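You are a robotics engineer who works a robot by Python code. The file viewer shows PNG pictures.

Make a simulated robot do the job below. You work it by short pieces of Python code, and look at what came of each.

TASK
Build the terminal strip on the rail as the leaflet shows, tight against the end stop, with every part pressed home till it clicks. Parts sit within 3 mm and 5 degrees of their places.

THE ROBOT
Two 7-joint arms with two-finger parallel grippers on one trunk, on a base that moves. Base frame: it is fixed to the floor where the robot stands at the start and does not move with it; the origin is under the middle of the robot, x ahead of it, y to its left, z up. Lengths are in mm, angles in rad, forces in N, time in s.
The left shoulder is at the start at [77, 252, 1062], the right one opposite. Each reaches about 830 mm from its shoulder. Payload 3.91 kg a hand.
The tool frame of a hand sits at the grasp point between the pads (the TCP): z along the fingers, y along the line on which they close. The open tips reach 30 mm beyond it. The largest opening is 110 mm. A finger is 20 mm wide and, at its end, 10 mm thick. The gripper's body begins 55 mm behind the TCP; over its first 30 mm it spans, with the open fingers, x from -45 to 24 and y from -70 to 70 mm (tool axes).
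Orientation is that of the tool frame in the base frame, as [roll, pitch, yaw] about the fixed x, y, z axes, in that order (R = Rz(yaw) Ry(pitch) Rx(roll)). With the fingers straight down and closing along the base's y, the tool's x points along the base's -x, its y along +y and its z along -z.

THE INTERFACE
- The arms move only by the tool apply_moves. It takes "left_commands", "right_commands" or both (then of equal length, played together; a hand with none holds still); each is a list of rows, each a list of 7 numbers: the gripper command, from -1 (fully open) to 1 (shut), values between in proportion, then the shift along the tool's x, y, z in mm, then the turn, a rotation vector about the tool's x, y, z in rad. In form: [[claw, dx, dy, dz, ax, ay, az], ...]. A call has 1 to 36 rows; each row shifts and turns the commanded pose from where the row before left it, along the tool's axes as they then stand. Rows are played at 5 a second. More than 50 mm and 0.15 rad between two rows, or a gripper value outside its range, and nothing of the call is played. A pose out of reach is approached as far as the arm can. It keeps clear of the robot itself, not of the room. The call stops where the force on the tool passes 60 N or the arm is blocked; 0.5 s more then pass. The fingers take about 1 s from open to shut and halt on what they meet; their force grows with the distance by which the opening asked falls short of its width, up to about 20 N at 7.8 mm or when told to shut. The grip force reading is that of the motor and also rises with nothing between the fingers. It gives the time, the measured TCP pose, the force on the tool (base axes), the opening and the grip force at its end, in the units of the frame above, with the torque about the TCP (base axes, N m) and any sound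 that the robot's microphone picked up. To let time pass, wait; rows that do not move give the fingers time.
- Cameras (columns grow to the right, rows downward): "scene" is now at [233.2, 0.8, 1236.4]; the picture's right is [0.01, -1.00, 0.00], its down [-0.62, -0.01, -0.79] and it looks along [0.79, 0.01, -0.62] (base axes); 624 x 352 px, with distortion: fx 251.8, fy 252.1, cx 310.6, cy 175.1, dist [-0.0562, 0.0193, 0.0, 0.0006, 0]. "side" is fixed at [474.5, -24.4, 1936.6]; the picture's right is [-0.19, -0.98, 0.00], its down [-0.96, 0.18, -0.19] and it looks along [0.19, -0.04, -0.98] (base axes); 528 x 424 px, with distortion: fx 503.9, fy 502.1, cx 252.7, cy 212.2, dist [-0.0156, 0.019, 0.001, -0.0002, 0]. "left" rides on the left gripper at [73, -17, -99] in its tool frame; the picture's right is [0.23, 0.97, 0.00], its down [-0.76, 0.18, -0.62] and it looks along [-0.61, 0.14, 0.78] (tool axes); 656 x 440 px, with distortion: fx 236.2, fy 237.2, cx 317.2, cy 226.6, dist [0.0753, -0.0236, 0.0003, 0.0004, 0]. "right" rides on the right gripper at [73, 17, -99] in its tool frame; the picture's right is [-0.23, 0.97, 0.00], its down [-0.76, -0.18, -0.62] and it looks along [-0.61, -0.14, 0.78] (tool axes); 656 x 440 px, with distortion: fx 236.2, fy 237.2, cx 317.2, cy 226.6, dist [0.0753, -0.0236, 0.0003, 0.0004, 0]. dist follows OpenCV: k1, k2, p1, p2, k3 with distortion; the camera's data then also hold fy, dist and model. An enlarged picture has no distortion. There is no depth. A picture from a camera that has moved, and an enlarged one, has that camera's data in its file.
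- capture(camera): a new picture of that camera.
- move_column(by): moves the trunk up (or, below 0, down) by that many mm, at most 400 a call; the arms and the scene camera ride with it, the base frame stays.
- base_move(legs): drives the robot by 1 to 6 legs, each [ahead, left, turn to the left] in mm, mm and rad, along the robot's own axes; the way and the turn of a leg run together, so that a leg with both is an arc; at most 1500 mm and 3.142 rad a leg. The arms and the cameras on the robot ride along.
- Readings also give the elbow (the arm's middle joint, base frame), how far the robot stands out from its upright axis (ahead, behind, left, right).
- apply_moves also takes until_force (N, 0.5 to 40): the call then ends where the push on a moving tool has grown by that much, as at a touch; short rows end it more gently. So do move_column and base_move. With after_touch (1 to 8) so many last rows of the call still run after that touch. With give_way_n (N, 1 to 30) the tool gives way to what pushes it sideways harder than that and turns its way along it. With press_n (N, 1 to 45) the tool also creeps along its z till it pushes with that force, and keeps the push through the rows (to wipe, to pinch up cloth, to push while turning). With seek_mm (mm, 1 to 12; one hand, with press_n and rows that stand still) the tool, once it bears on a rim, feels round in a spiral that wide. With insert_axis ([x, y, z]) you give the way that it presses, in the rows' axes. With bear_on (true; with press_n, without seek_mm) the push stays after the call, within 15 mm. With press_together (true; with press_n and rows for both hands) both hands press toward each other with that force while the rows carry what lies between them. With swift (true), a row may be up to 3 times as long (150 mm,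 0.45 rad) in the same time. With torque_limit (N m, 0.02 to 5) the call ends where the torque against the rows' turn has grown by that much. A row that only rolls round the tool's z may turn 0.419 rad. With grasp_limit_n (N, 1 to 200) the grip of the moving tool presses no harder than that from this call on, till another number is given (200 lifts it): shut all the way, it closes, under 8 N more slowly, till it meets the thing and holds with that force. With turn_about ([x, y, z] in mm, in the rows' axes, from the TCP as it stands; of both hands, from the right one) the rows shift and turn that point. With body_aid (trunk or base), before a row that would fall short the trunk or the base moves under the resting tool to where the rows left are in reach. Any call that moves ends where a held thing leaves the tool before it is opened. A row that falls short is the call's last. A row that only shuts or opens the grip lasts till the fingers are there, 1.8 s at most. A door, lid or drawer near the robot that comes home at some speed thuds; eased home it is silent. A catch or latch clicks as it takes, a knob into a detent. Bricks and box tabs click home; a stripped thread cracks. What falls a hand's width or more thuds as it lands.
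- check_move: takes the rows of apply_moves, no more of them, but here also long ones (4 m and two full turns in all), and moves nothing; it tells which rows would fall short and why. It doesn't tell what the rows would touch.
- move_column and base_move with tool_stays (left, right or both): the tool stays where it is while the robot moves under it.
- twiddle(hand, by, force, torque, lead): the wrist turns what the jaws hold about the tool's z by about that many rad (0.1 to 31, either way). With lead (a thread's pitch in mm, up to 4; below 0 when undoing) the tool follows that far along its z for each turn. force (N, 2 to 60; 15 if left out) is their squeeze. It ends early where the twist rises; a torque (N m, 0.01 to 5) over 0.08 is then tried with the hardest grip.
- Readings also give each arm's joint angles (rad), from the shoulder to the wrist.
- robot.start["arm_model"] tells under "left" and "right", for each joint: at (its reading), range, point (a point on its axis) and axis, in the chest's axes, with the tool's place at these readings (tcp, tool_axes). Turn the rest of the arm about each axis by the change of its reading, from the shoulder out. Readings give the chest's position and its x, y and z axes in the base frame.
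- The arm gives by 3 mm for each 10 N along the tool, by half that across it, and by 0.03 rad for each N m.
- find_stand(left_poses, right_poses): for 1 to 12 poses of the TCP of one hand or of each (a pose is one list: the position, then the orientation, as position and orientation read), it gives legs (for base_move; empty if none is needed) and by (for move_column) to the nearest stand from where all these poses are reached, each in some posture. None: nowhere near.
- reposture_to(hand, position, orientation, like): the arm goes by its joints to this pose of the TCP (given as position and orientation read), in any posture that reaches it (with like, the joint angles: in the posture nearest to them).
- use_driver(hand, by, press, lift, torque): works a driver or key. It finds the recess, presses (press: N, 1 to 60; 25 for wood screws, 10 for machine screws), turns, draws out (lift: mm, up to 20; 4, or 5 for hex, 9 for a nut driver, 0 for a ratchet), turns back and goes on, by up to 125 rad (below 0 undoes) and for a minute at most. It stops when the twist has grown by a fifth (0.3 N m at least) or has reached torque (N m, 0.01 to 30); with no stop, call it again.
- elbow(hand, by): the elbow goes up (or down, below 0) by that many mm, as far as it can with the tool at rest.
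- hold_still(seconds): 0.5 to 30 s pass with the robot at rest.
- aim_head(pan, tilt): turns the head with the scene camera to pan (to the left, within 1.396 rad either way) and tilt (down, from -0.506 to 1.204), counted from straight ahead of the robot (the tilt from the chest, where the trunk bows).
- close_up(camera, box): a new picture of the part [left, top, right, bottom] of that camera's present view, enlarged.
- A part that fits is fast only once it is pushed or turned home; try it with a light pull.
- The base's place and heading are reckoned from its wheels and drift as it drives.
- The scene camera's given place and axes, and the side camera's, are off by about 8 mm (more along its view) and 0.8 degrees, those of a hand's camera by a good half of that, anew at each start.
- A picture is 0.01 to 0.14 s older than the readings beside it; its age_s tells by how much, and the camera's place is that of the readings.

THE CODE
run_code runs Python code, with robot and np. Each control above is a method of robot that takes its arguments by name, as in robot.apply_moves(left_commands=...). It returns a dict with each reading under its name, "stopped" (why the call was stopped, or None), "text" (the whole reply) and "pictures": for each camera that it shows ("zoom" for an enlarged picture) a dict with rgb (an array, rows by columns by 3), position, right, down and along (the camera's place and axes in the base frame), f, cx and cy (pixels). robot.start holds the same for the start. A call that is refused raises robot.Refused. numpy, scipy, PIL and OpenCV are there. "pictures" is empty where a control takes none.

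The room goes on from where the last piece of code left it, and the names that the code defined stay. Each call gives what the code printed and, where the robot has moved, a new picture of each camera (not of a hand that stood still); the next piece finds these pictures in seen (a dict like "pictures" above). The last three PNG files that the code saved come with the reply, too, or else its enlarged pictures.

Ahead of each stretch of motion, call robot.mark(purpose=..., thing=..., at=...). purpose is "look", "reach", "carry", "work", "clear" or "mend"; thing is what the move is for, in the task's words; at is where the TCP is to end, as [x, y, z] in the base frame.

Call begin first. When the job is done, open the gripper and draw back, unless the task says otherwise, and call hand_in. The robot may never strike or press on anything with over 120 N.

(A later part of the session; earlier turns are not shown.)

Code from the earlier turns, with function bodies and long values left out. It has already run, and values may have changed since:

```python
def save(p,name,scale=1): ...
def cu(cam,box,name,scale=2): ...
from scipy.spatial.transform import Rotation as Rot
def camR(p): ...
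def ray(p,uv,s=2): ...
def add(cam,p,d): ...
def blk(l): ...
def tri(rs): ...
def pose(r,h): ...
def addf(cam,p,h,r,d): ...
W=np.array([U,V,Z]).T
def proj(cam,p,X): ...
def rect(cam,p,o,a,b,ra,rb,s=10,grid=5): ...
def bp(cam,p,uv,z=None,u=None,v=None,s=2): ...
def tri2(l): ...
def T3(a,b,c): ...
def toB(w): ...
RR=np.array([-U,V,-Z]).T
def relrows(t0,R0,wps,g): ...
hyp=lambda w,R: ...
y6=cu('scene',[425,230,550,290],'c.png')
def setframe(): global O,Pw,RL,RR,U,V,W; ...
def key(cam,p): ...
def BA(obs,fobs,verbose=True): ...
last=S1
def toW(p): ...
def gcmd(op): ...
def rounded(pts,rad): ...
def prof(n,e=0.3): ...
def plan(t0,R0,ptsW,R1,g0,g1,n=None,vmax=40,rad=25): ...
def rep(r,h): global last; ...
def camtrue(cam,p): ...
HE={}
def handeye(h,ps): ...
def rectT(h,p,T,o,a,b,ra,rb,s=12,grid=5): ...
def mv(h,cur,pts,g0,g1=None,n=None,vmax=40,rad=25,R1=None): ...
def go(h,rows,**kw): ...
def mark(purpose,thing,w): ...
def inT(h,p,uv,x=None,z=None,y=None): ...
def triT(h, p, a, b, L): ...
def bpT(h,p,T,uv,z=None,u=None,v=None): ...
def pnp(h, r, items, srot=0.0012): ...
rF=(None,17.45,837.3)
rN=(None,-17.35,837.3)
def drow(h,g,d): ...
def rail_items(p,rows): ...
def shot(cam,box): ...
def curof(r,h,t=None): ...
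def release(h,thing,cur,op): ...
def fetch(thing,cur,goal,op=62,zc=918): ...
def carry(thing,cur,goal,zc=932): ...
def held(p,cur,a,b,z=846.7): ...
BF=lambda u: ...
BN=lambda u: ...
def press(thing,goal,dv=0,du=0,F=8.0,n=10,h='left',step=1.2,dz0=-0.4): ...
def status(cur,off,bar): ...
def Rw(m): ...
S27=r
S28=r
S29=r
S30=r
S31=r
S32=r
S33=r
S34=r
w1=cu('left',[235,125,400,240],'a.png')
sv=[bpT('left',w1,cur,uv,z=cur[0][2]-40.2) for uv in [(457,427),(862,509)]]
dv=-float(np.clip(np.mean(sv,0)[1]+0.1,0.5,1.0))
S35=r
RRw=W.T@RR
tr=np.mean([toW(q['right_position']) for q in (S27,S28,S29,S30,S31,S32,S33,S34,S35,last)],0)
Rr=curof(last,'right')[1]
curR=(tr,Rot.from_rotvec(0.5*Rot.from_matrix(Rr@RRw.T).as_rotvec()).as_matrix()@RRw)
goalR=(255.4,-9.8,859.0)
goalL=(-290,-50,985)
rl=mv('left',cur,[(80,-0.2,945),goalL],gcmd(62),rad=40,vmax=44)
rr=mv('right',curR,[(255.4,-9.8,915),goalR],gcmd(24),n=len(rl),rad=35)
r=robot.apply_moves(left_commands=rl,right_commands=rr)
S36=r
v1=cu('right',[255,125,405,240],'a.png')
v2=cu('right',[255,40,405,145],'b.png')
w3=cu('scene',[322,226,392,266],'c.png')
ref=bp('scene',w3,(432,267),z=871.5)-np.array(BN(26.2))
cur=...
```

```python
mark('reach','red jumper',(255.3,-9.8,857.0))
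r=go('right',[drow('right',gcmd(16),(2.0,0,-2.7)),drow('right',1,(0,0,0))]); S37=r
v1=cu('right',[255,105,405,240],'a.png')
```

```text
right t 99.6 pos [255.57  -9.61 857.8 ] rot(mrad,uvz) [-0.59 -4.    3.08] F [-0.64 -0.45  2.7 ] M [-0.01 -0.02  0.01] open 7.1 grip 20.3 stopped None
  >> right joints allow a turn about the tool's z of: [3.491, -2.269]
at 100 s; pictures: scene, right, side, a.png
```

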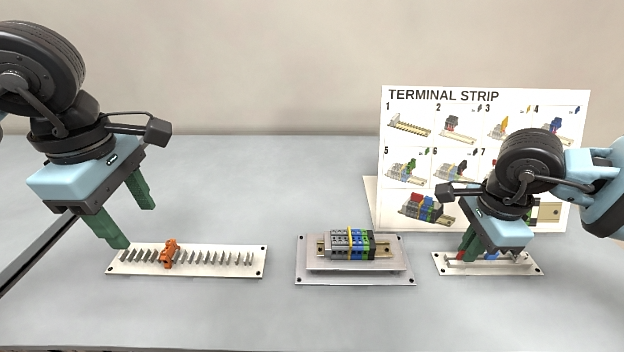

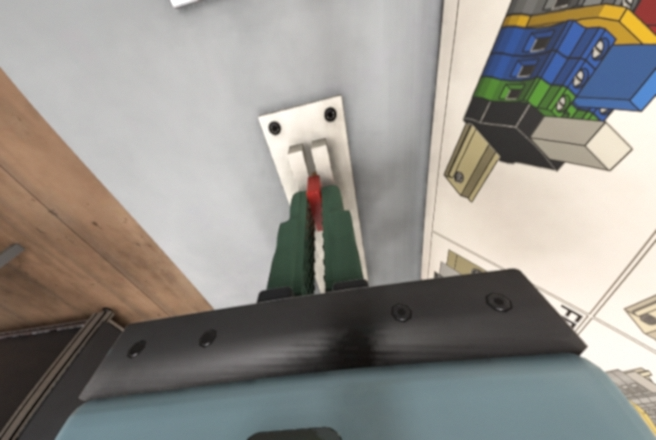

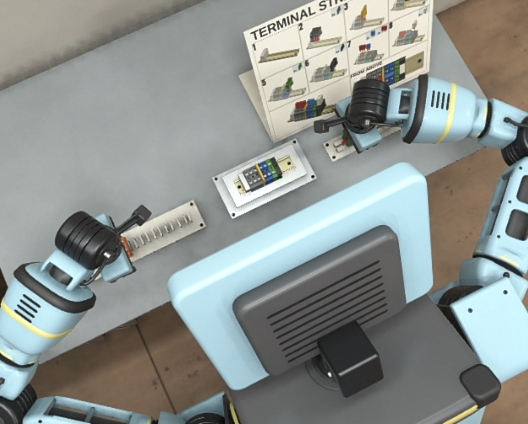

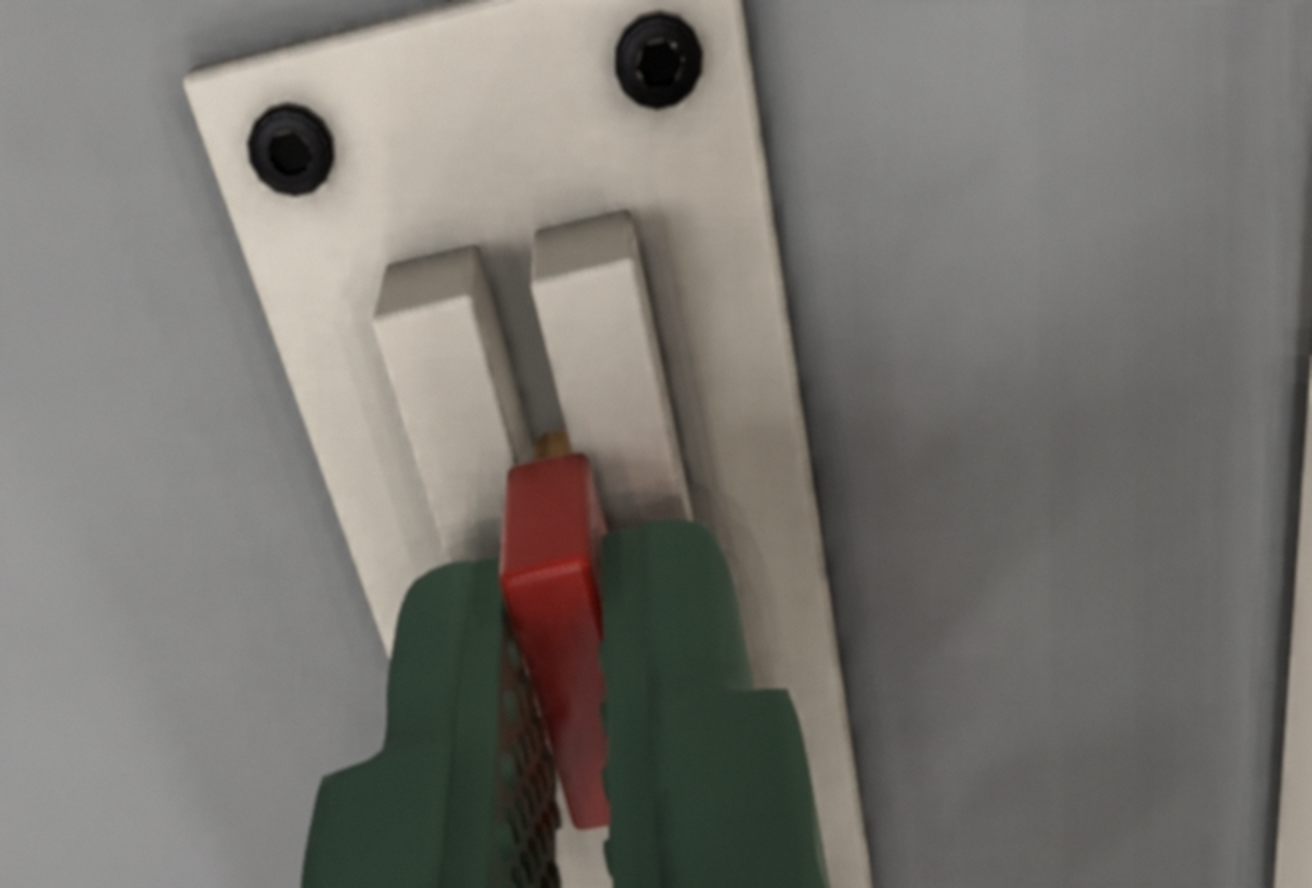

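```python
cur=pnp('right',S37,[(v1,Pw['JNL'],(290,152)),(v1,Pw['JFL'],(659,62))])
tp=[bpT('right',v1,cur,uv,z=838.6) for uv in [(501,580),(590,557),(575,830)]]; print(tp)
print('bottom',[bpT('right',v1,cur,uv,z=819.1) for uv in [(509,470),(586,453)]])
ctr=np.array([(tp[0][0]+tp[1][0])/2-241.17+255.4,(tp[0][1]+tp[1][1])/2,838.6])
offj=cur[1].T@(ctr-cur[0]); print(ctr,offj)
goal=(16.05+offj[0],0.0,867+5.5+30.4+offj[2])
mark('carry','red jumper',goal)
Rc_=Rot.from_rotvec(0.5*Rot.from_matrix(cur[1]@RRw.T).as_rotvec()).as_matrix()@RRw
rows=mv('right',(cur[0],Rc_),[(cur[0][0],cur[0][1],948),(goal[0],goal[1],948),goal],1,rad=[60,18],vmax=42,R1=W@Rc_)
r=go('right',rows); S38=r
v1=cu('right',[265,135,375,215],'a.png')
v2=cu('right',[225,60,405,200],'b.png')
w3=cu('scene',[318,218,378,258],'c.png')
```

```text
TCP [255.24  -9.7  857.55] vs reading [-0.32 -0.09 -0.25] rot [-0.56 -3.99  2.96] res mm [ 0.   -0.06 -0.01  0.05]
[array([241.98, -13.37, 838.6 ]), array([241.51,  -5.65, 838.6 ]), array([269.83, -13.37, 838.6 ])]
bottom [array([241.77, -13.2 , 819.1 ]), array([241.7 ,  -5.83, 819.1 ])]
[255.97  -9.51 838.6 ] [-0.66  0.2  18.95]
right t 102.1 pos [ 14.53  -1.09 922.7 ] rot(mrad,uvz) [-0.59 -4.    3.08] F [0.  0.  0.1] M [ 0.01 -0.01 -0.02] open 7.0 grip 20.0 stopped None
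  >> right joints allow a turn about the tool's z of: [3.316, -2.618]
at 102 s; pictures: scene, right, side, a.png, b.png, c.png
```

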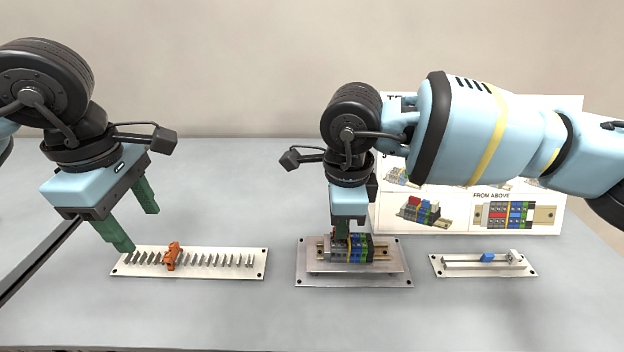

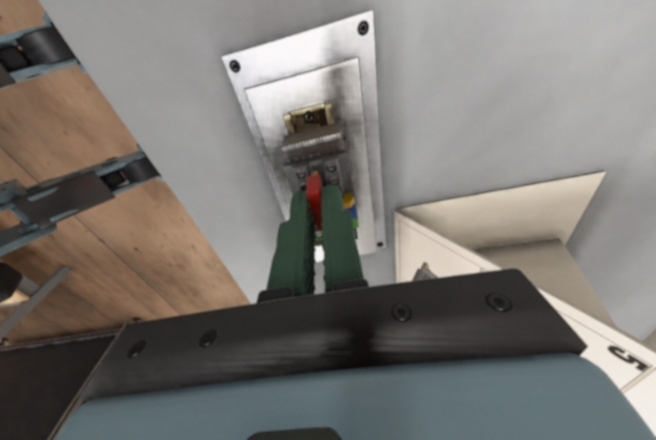

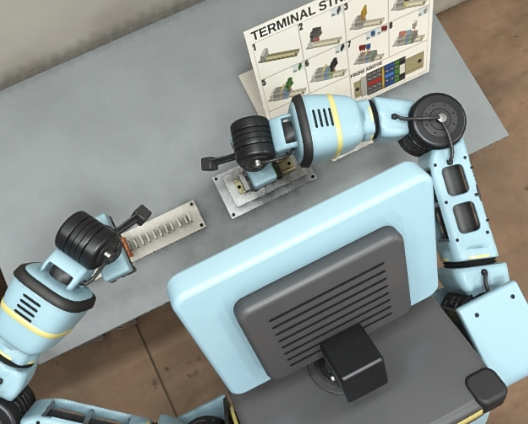

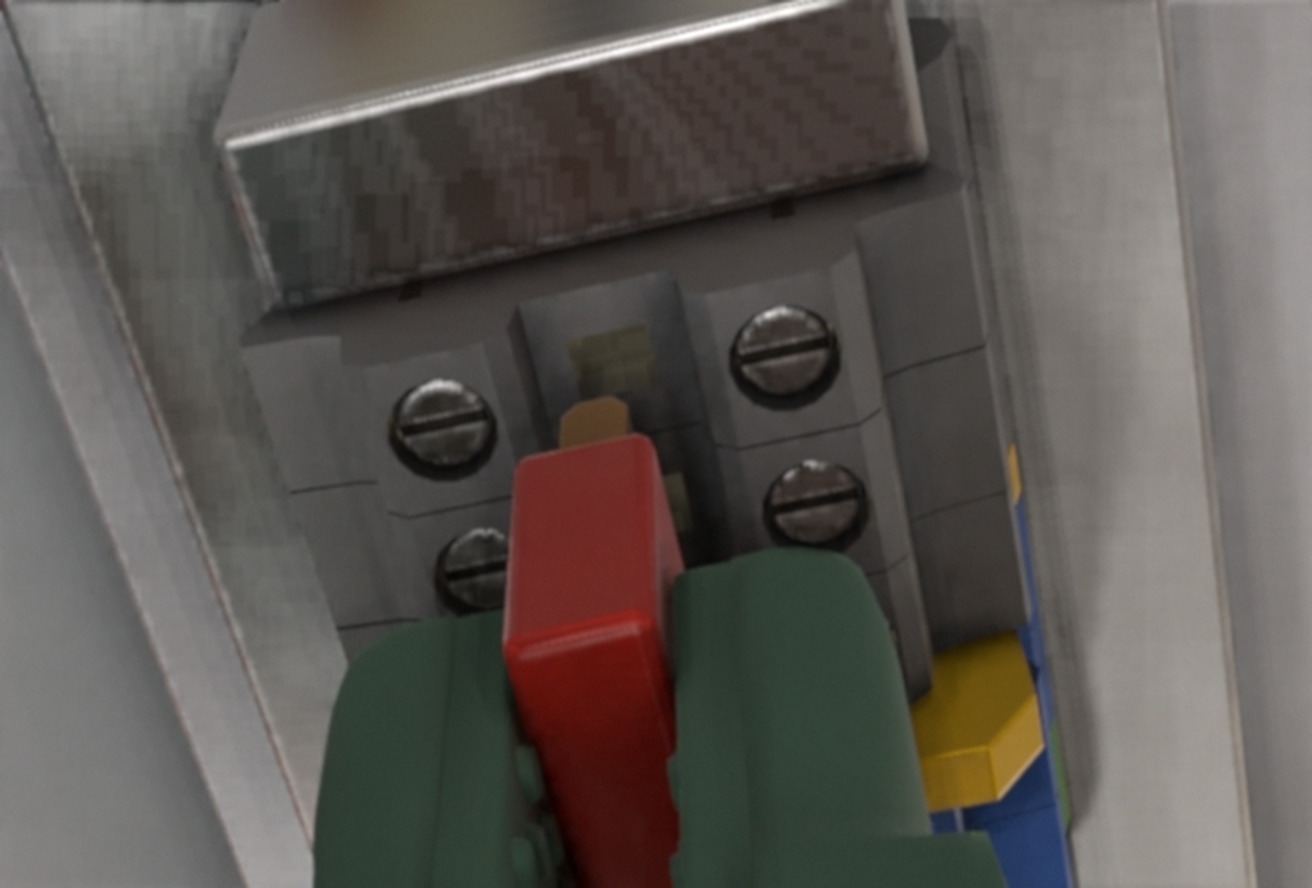

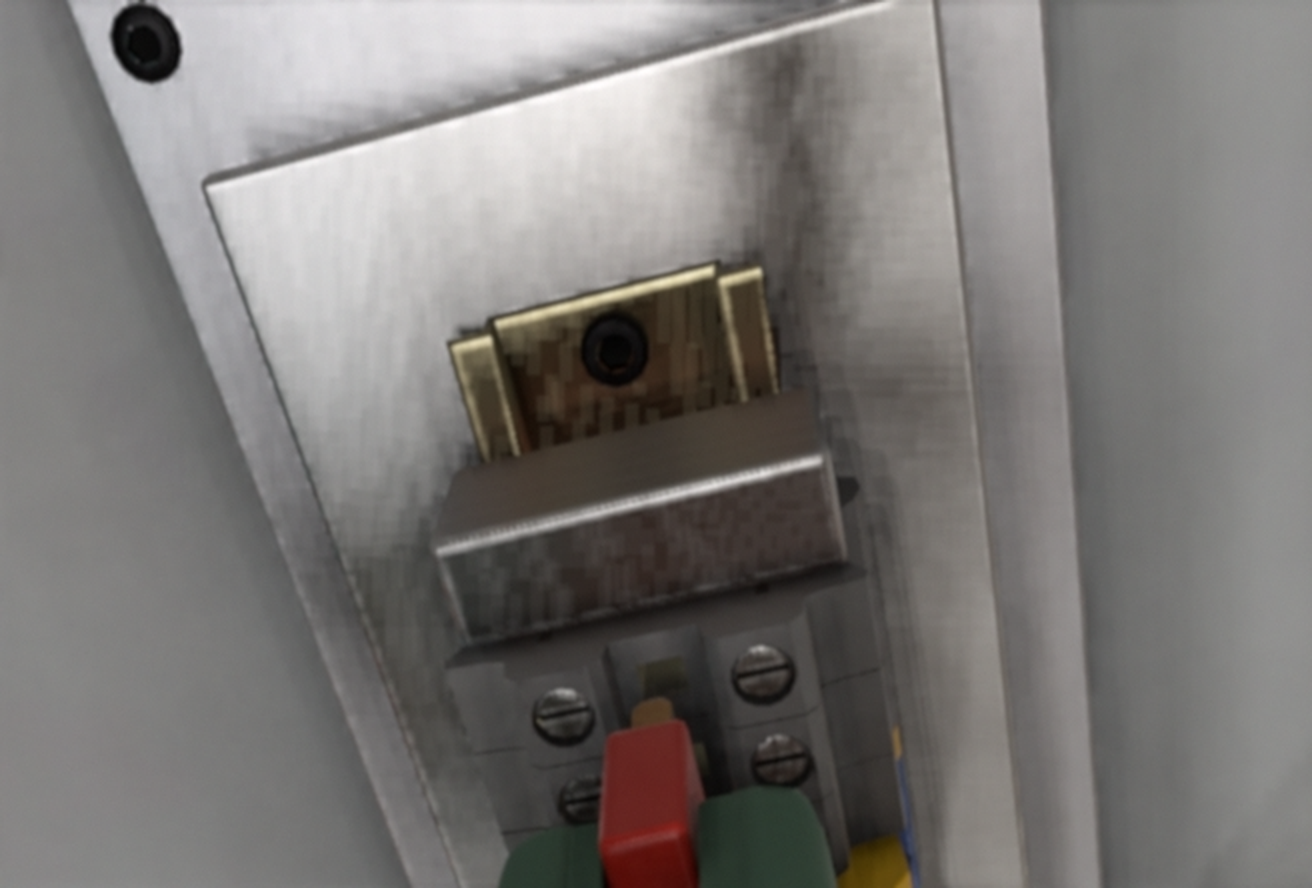

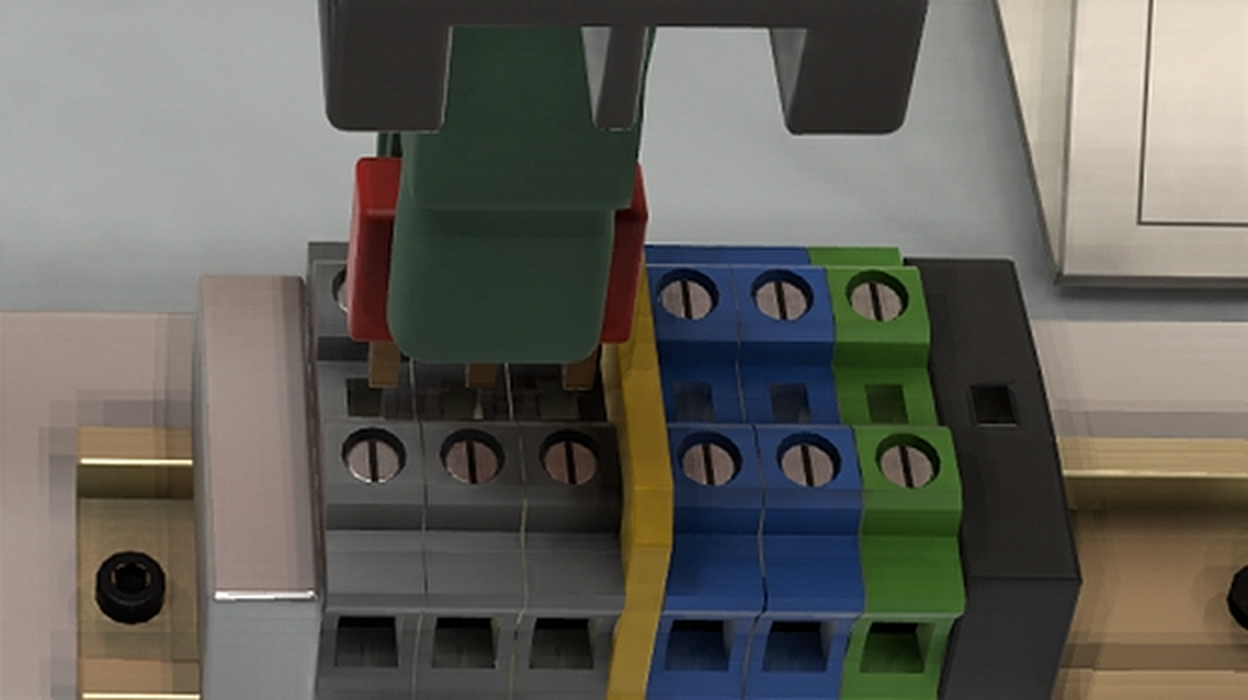

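```python
cur=pnp('right',S38,[(v1,BN(5.8),(443,430)),(v1,BF(5.8),(784,358)),(v1,BF(16.0),(816,508)),(v2,Pw['sL'],(615,353)),(v2,Pw['BNL'],(144,44)),(v2,Pw['rNL'],(447,342)),(v2,Pw['rFL'],(763,267))])
print('hole1',[bpT('right',v1,cur,uv,z=867) for uv in [(568,341),(646,325),(581,399),(656,385)]])
print('jumper by grip model',cur[0]+cur[1]@offj,cur[0]+cur[1]@(offj+[0,0,30]))
zz=cur[0][2]-18.95
print('top',[bpT('right',v1,cur,uv,z=zz) for uv in [(505,650),(649,616)]],'bottom',[bpT('right',v1,cur,uv,z=zz-19.5) for uv in [(517,461),(648,434)]])
def sray(p,uv,ref):
    o,R=camtrue('scene',p); return toW(o)-ref, W.T@R@ray(p,uv)
def hray(h,p,T,uv):
    t,R=T; pc,Rc=HE[h]; return t+R@pc,R@Rc@ray(p,uv)
ref=bp('scene',w3,(471,457),z=871.5)-np.array(BN(16.0)); print(ref,bp('scene',w3,(373,456),z=871.5)-ref,bp('scene',w3,(568,458),z=871.5)-ref)
rs=[sray(w3,(370,387),ref),hray('right',v1,cur,(575,402))]; X=tri(rs); print('pin1 near-left tip corner',X,[np.linalg.norm(np.cross(X-o,d)) for o,d in rs])
print('tip far-left',bpT('right',v1,cur,(613,396),z=X[2]))
print('tips',[bp('scene',w3,uv,z=X[2])-ref for uv in [(370,387),(397,387),(468,388),(495,388),(564,390),(591,390)]])
print('holes',[bp('scene',w3,uv,z=867)-ref for uv in [(346,378),(348,417),(387,417),(543,419),(582,419)]])
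```

```text
TCP [ 16.27  -1.17 922.84] vs reading [ 1.73 -0.08  0.14] rot [-0.61 -3.85  3.15] res mm [ 0.07  0.05  0.07  0.    0.01  0.09 -0.07 -0.15  0.08 -0.1   0.14  0.17 -0.3  -0.03]
hole1 [array([  3.83,  -2.36, 867.  ]), array([  3.89,   2.47, 867.  ]), array([  7.7 ,  -2.48, 867.  ]), array([  7.83,   2.22, 867.  ])]
jumper by grip model [ 17.    -0.98 903.9 ] [ 17.11  -0.99 873.9 ]
top [array([  3.  ,  -4.86, 903.89]), array([  2.72,   2.54, 903.89])] bottom [array([  2.51,  -4.7 , 884.39]), array([  2.55,   2.72, 884.39])]
[-0.13  0.35  0.  ] [  5.86 -10.46 871.5 ] [ 26.03 -10.44 871.5 ]
pin1 near-left tip corner [  5.82  -2.22 871.82] [np.float64(0.21782849066838983), np.float64(0.21782849066844245)]
tip far-left [  5.73   0.   871.82]
tips [array([  6.02,  -2.09, 871.82]), array([  8.85,  -2.05, 871.82]), array([ 16.3 ,  -2.08, 871.82]), array([ 19.14,  -2.05, 871.82]), array([ 26.36,  -2.21, 871.82]), array([ 29.19,  -2.17, 871.82])]
holes [array([  4.01,   2.6 , 867.  ]), array([  3.95,  -2.37, 867.  ]), array([  8.08,  -2.32, 867.  ]), array([ 24.54,  -2.36, 867.  ]), array([ 28.66,  -2.31, 867.  ])]
at 102 s; pictures: none, as the robot has not moved
```

```python
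mark('carry','red jumper',(14.9,-0.1,919.3))
r=go('right',[drow('right',1,(-1.0,0.8,-2.0)),drow('right',1,(-0.35,0.3,-1.3))]); S39=r
v1=cu('right',[265,135,375,215],'a.png')
w3=cu('scene',[325,225,365,251],'c.png')
```

```text
right t 103.0 pos [ 16.29  -1.47 918.9 ] rot(mrad,uvz) [-0.59 -4.    3.08] F [ 0.33 -0.71  0.4 ] M [-0.   -0.04  0.  ] open 7.0 grip 20.2 stopped None
  >> right joints allow a turn about the tool's z of: [3.316, -2.618]
at 103 s; pictures: scene, right, side, a.png, c.png
```

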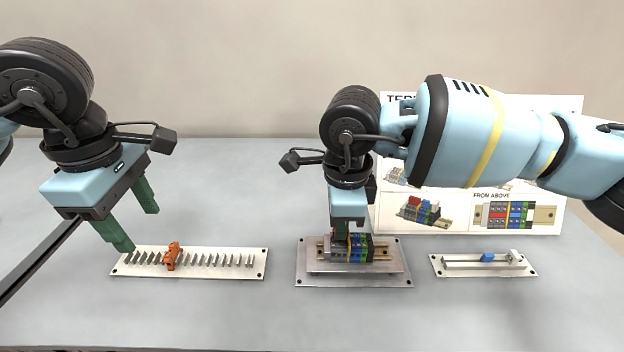

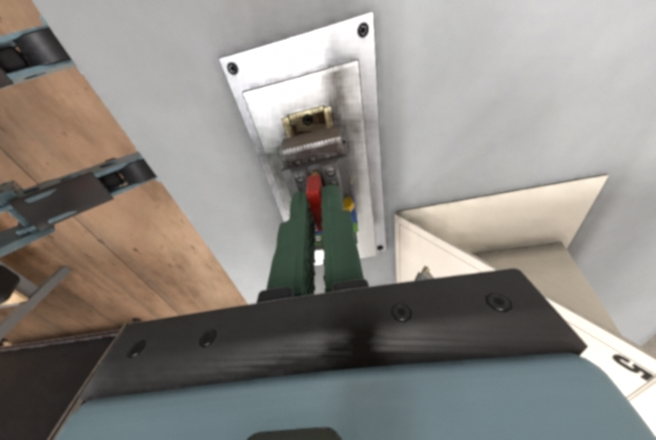

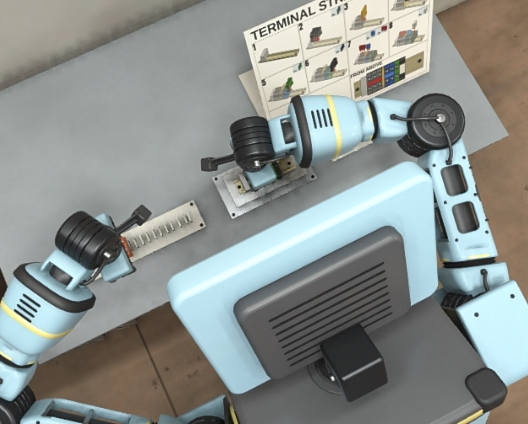

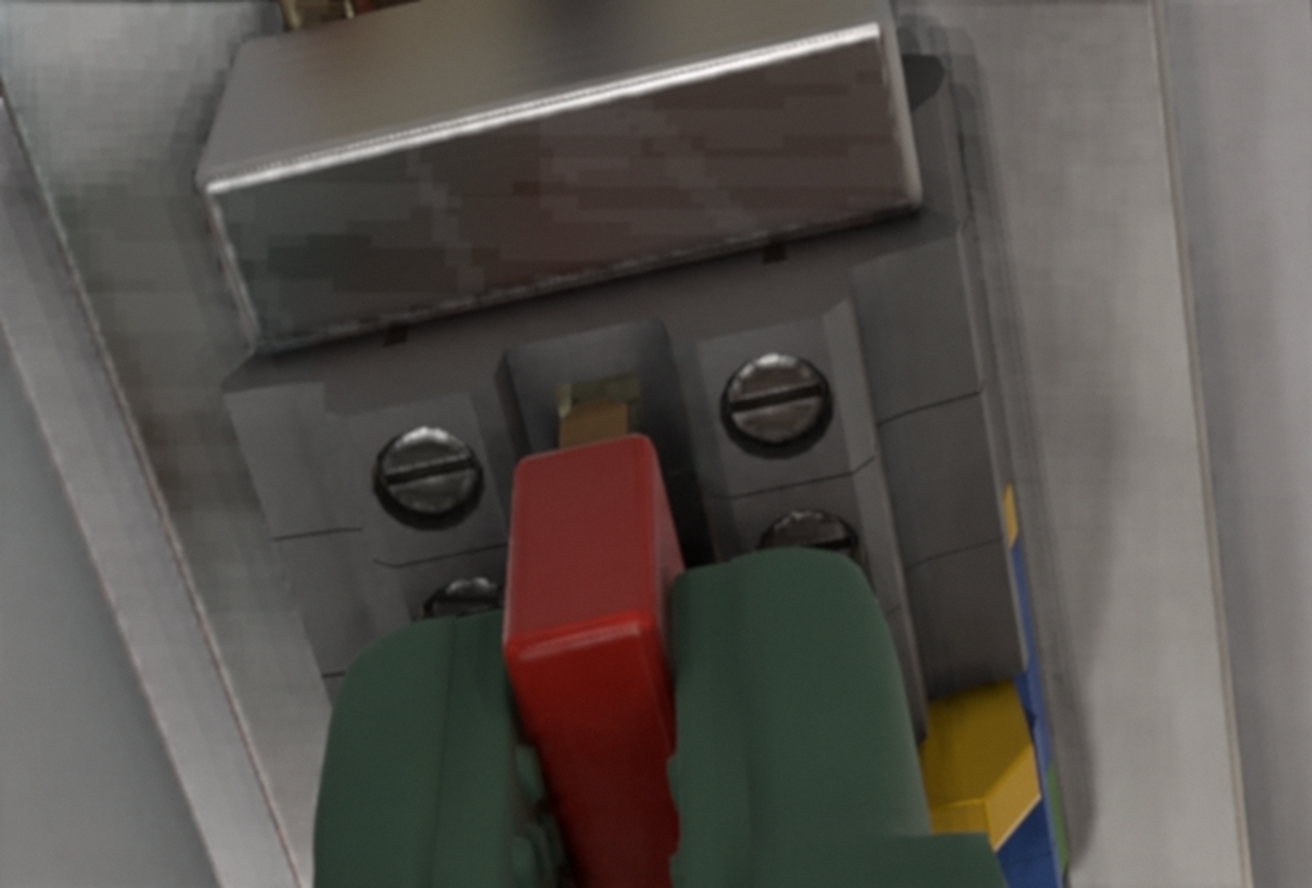

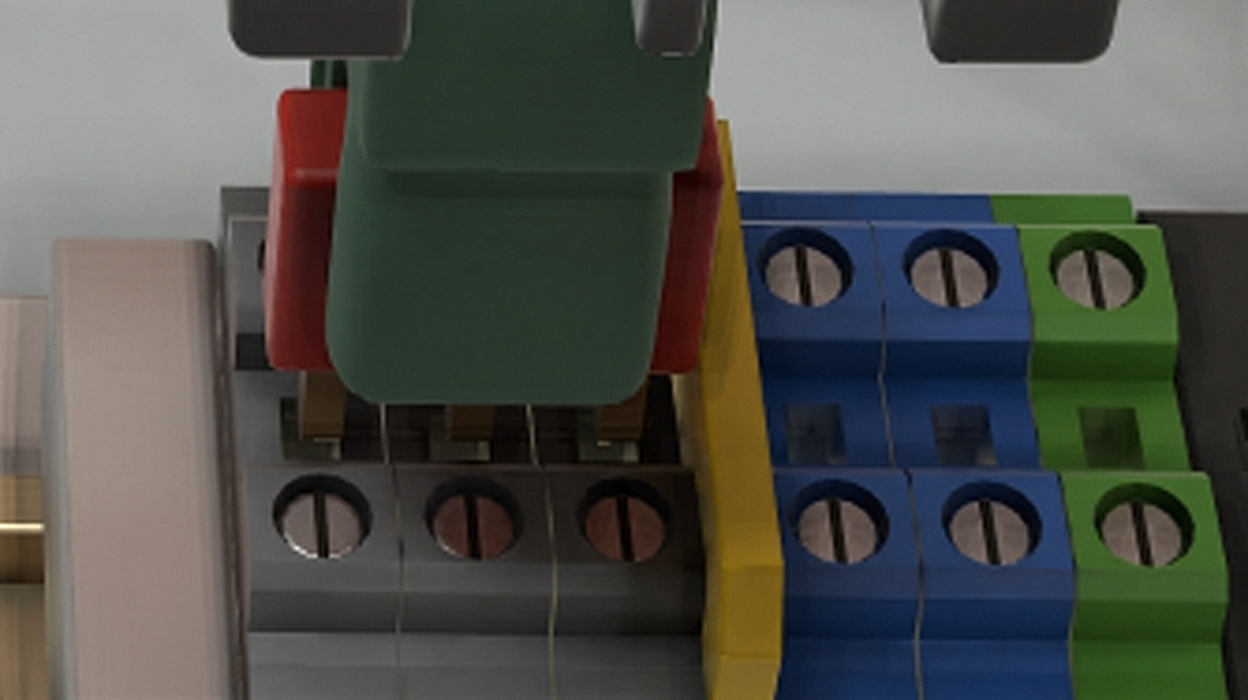

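```python
mark('work','red jumper',(14.9,-0.1,905.8))
rows=[drow('right',1,(-0.5,0.1,0))]+[drow('right',1,(0,0,-1.2))]*3+[drow('right',1,(0,0,-2.0))]*3+[drow('right',1,(0,0,-1.2))]*8
r=go('right',rows,until_force=8); S40=r
v1=cu('right',[265,135,375,215],'a.png')
w3=cu('scene',[325,225,365,251],'c.png')
```

```text
right t 106.0 pos [ 14.05   0.59 908.1 ] rot(mrad,uvz) [-1.59 -4.    3.08] F [ 0.48 -2.82  0.4 ] M [-0.02  0.03 -0.02] open 7.0 grip 20.0 stopped stopped in row 13 (right hand): the force on the tool changed by as much as was asked; the commanded pose now lies on the row's line, as far along as the tool got
  >> right joints allow a turn about the tool's z of: [3.316, -2.618]
  >> heard: snap
  >> stopped in row 13 (right hand): the force on the tool changed by as much as was asked; the commanded pose now lies on the row's line, as far along as the tool got
at 106 s; pictures: scene, right, side, a.png, c.png
```

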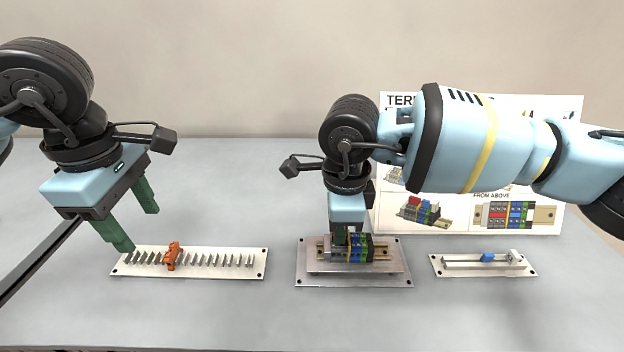

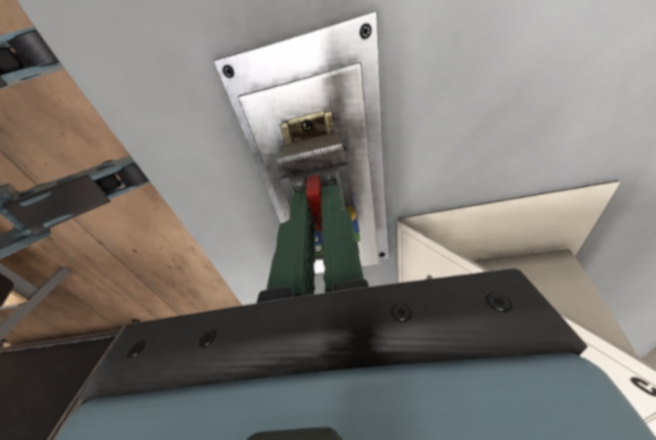

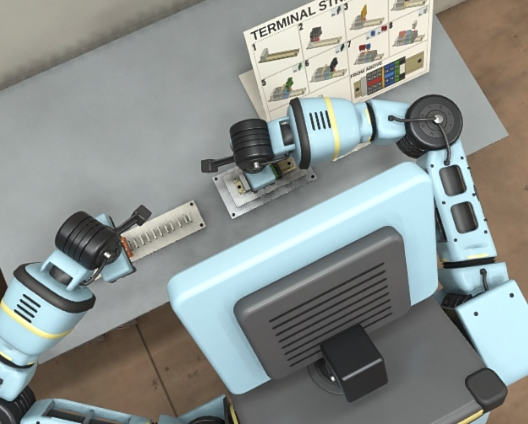

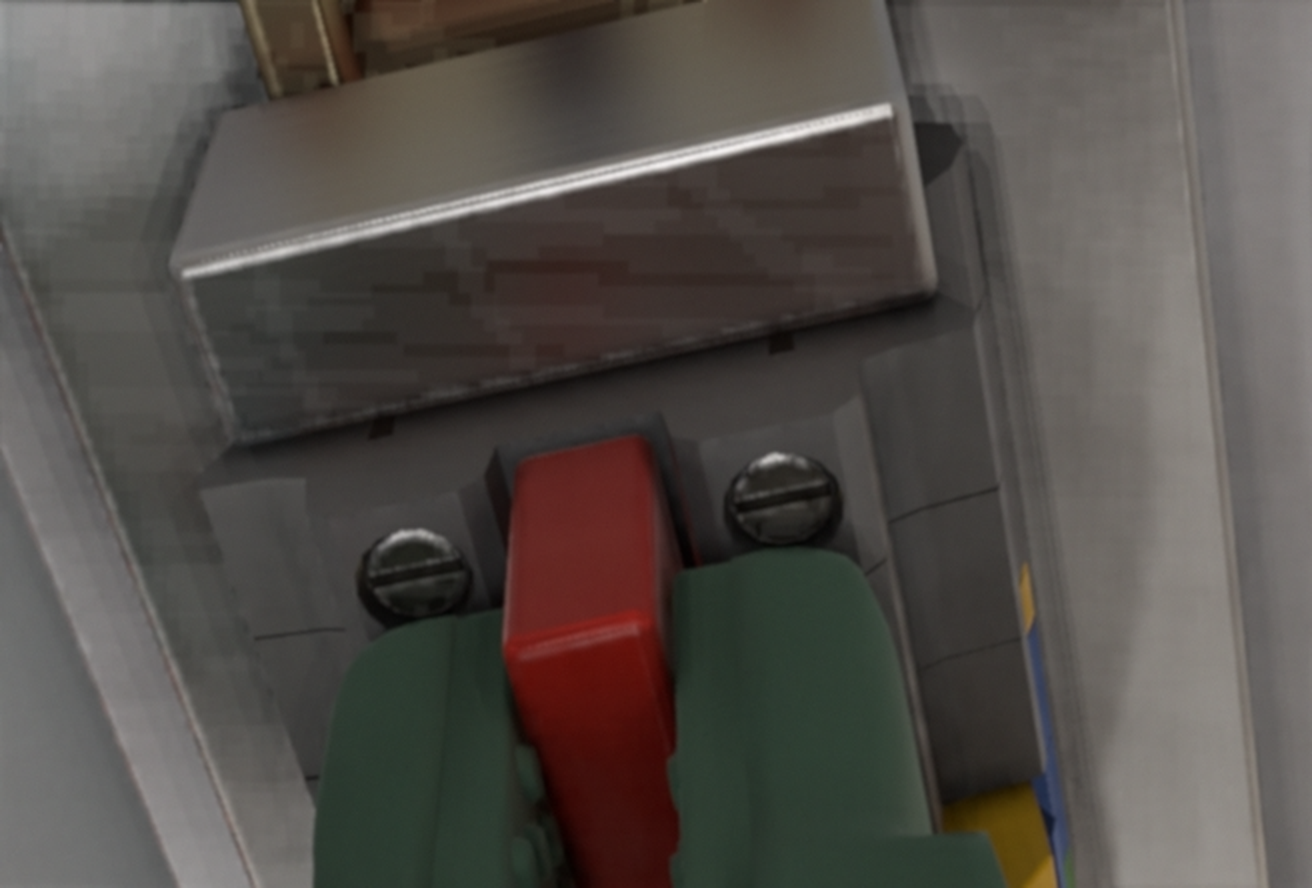

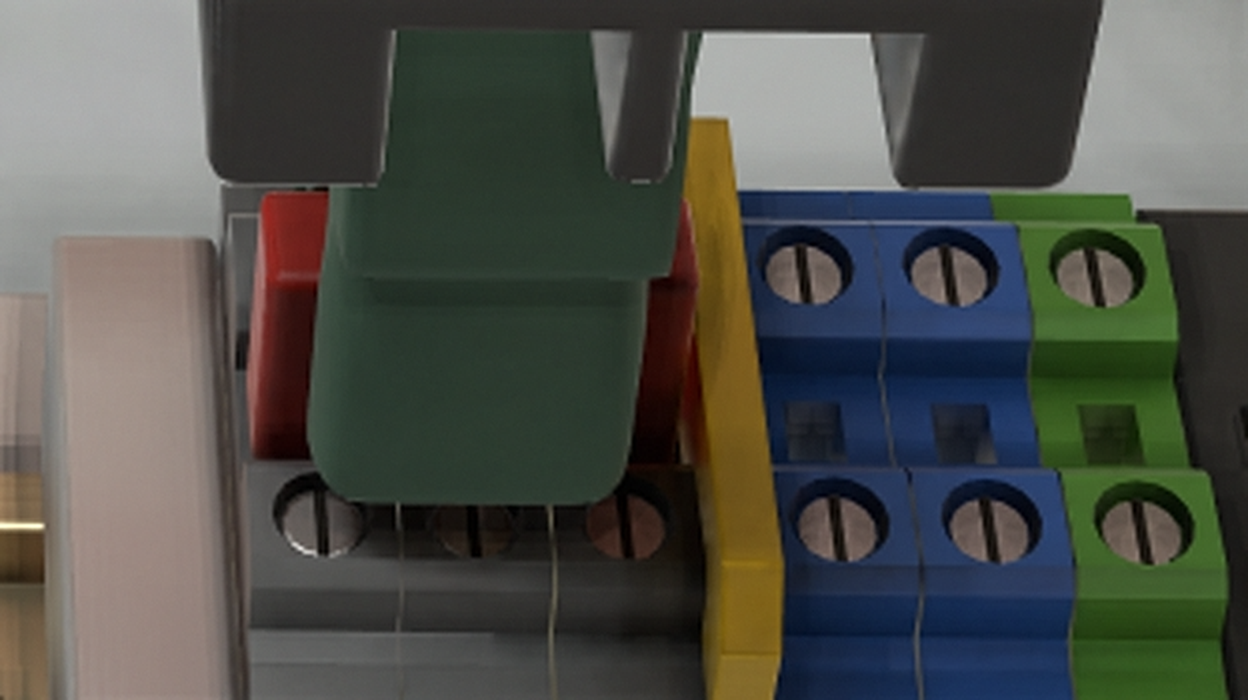

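```python
cur=pnp('right',S40,[(v1,BN(5.8),(415,580)),(v1,BF(5.8),(783,503)),(v1,Pw['ENL'],(180,272)),(v1,Pw['EFL'],(897,106))])
print('jumper top',cur[0]+cur[1]@offj,'bottom',[bpT('right',v1,cur,uv,z=cur[0][2]-38.45) for uv in [(517,461),(648,434)]])
ref=bp('scene',w3,(840,522),z=871.5)-np.array(BN(40.5))
print('scene bottom',bp('scene',w3,(254,458),v=-3.7+ref[1])-ref,'top',bp('scene',w3,(266,275),v=-3.7+ref[1])-ref)
```

```text
TCP [ 14.28   0.11 908.69] vs reading [ 0.22 -0.48  0.59] rot [-1.69 -3.93  3.06] res mm [ 0.27 -0.04 -0.01  0.09 -0.22 -0.09 -0.05  0.06]
jumper top [ 15.01   0.28 889.74] bottom [array([  0.53,  -3.47, 870.24]), array([  0.56,   3.96, 870.24])]
scene bottom [  1.67  -3.7  868.59] top [  1.43  -3.7  888.52]
at 106 s; pictures: none, as the robot has not moved
```

```python
def RwR(m): return Rot.from_rotvec(np.array(m)/1000).as_matrix()@RRw
cur=(np.array([14.8,0.4,908.0]),RwR((-0.5,-2,1.5)))
release('right','red jumper',cur,24)
goal=(307.5,-9.8,857.5)
mark('reach','blue jumper',goal)
rows=mv('right',cur,[(cur[0][0],cur[0][1],942),(goal[0],goal[1],925),goal],gcmd(24),rad=[18,40],vmax=44,R1=W@cur[1])
r=go('right',rows); S41=r
v1=cu('right',[255,125,405,240],'a.png')
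v2=cu('right',[215,0,365,105],'b.png')
w3=cu('scene',[322,220,392,260],'c.png')
```

```text
right t 106.7 pos [ 15.03   0.74 906.7 ] rot(mrad,uvz) [-1.59 -4.    1.08] F [0.2  0.36 0.1 ] M [-0.02 -0.03 -0.04] open 24.0 grip 0.2 stopped None
  >> right joints allow a turn about the tool's z of: [3.316, -2.618]
right t 109.2 pos [306.57 -11.39 856.  ] rot(mrad,uvz) [-3.59 -4.01  3.07] F [ 0.19 -0.05 -0.5 ] M [-0.01 -0.01  0.  ] open 24.0 grip 0.1 stopped None
  >> right joints allow a turn about the tool's z of: [3.665, -2.094]
at 109 s; pictures: scene, right, side, a.png, b.png, c.png
```

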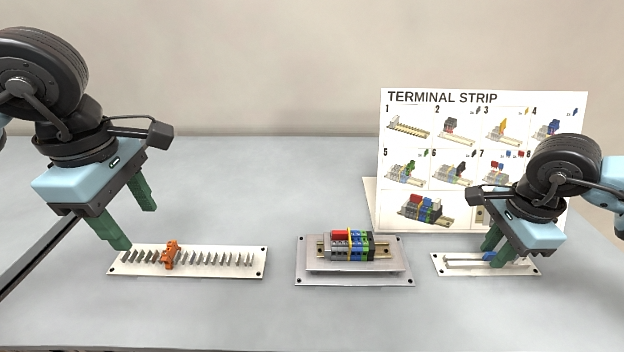

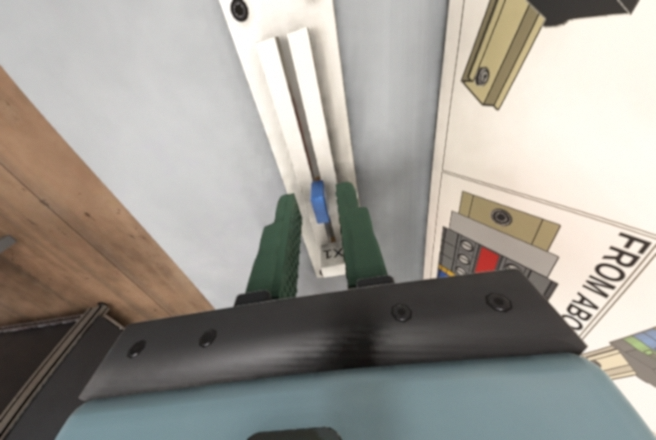

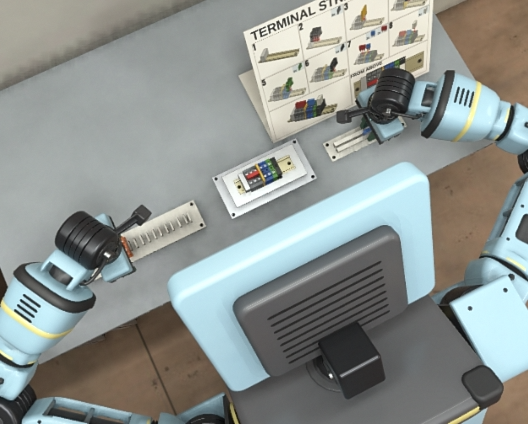

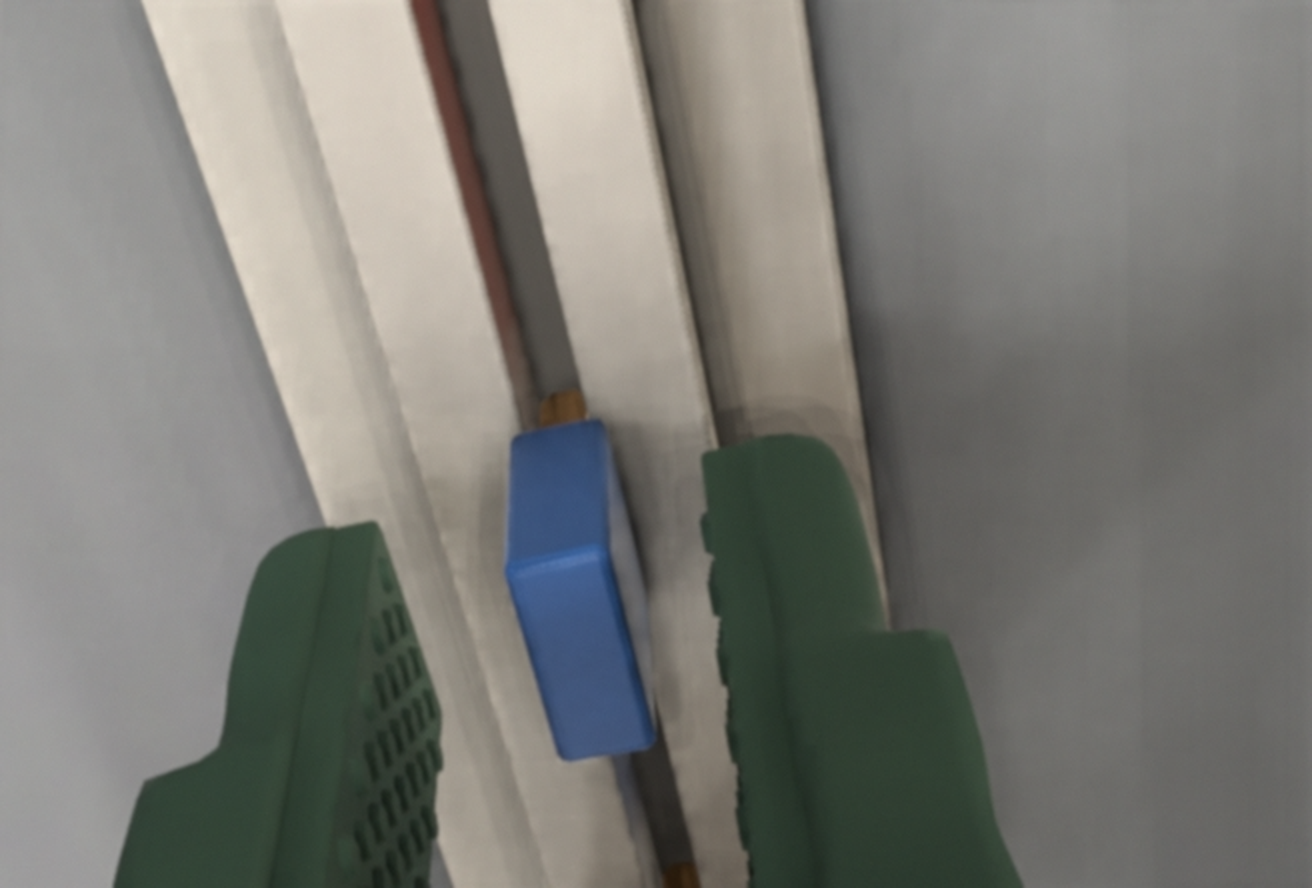

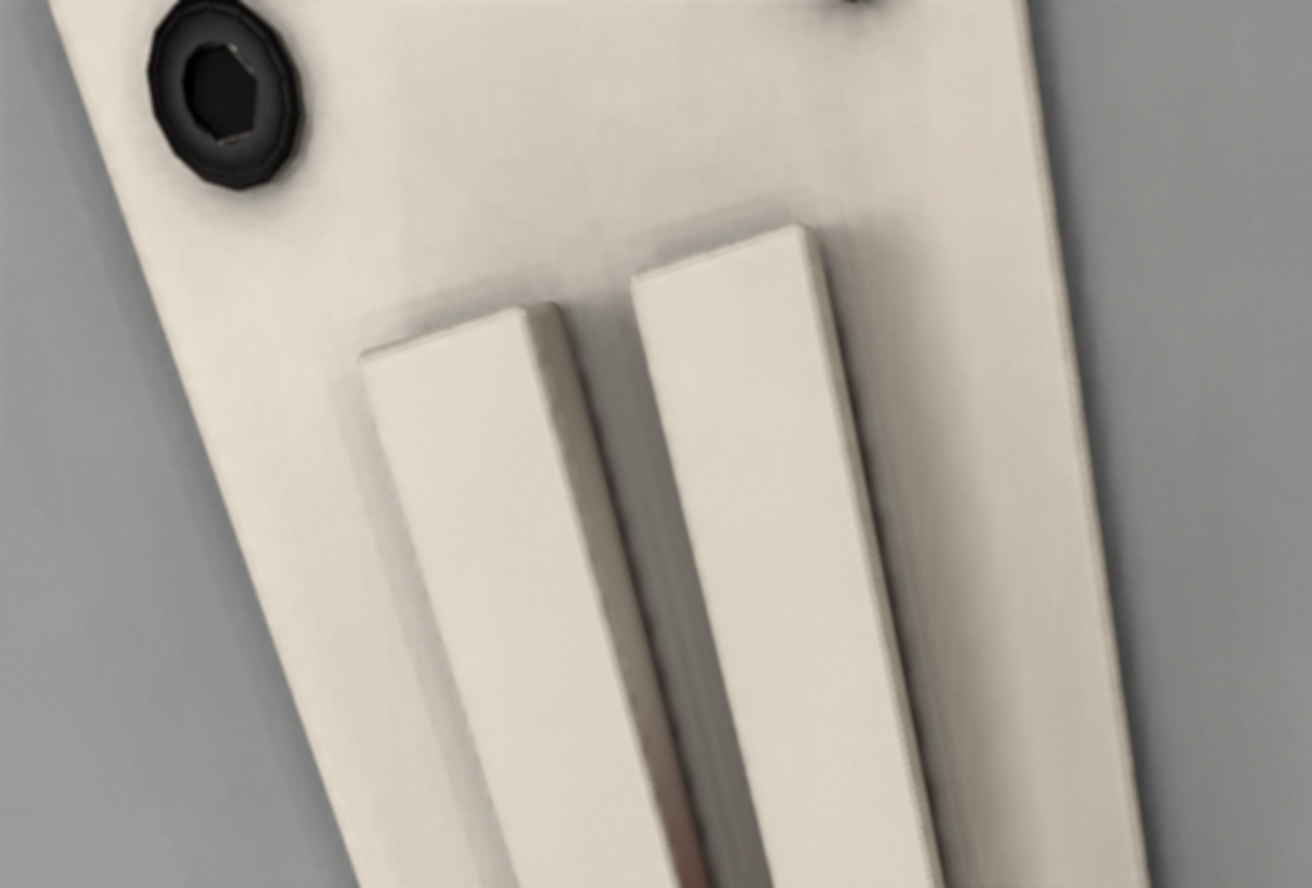

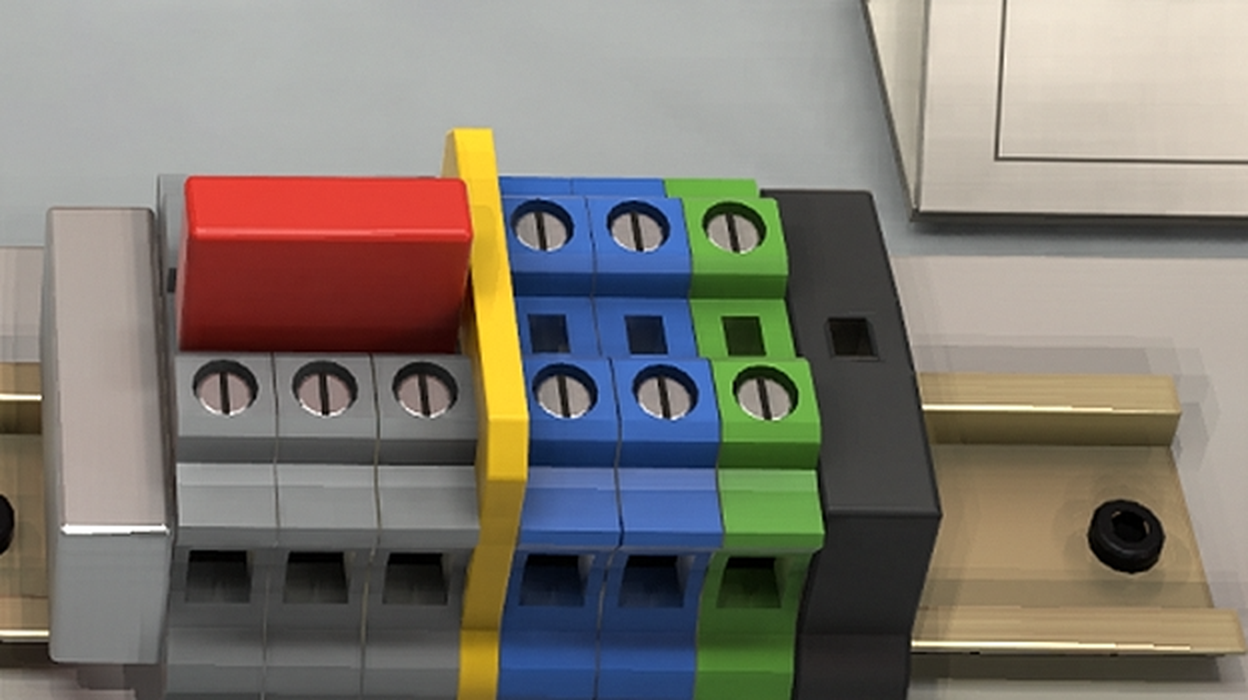

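```python
ref=bp('scene',w3,(565,391),z=871.5)-np.array(BN(40.5))
print('red top',[bp('scene',w3,uv,v=v_+ref[1])-ref for uv,v_ in [((187,177),3.7),((464,180),3.7),((190,237),-3.7),((472,238),-3.7),((181,349),-3.7),((456,353),-3.7)]])
cur=pnp('right',S41,[(v2,Pw['JNL'],(220,93)),(v1,(296.05,-13.55,838.6),(507,573)),(v1,(295.95,-6.05,838.6),(608,546)),(v1,(314.55,-13.55,838.6),(561,761)),(v1,(314.55,-6.0,838.6),(656,748))])
print('jumper in tool',cur[1].T@(np.array([305.3,-9.8,838.6])-cur[0]))
```

```text
red top [array([  1.75,   3.7 , 887.43]), array([ 30.14,   3.7 , 887.41]), array([  1.67,  -3.7 , 887.17]), array([ 30.18,  -3.7 , 887.49]), array([  1.74,  -3.7 , 868.69]), array([ 30.33,  -3.7 , 868.51])]
TCP [306.15 -11.3  856.58] vs reading [-0.42  0.09  0.58] rot [-3.31 -4.42  2.57] res mm [ 0.11 -0.02 -0.15 -0.36 -0.11  0.05  0.07  0.33  0.07  0.  ]
jumper in tool [ 0.92  1.56 17.97]
at 109 s; pictures: none, as the robot has not moved
```

```python
mark('reach','blue jumper',(307.5,-9.8,857.0))
r=go('right',[drow('right',gcmd(18),(1.3,1.6,0.4)),drow('right',1,(0,0,0))]); S42=r
v1=cu('right',[255,125,405,240],'a.png')
v2=cu('right',[215,0,365,105],'b.png')
```

```text
right t 109.9 pos [308.43  -9.1  857.5 ] rot(mrad,uvz) [-8.59 -5.    1.06] F [-0.19 -1.09  0.3 ] M [-0.06  0.03  0.07] open 7.1 grip 19.7 stopped None
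  >> right joints allow a turn about the tool's z of: [3.665, -2.094]
at 110 s; pictures: scene, right, side, a.png, b.png
```

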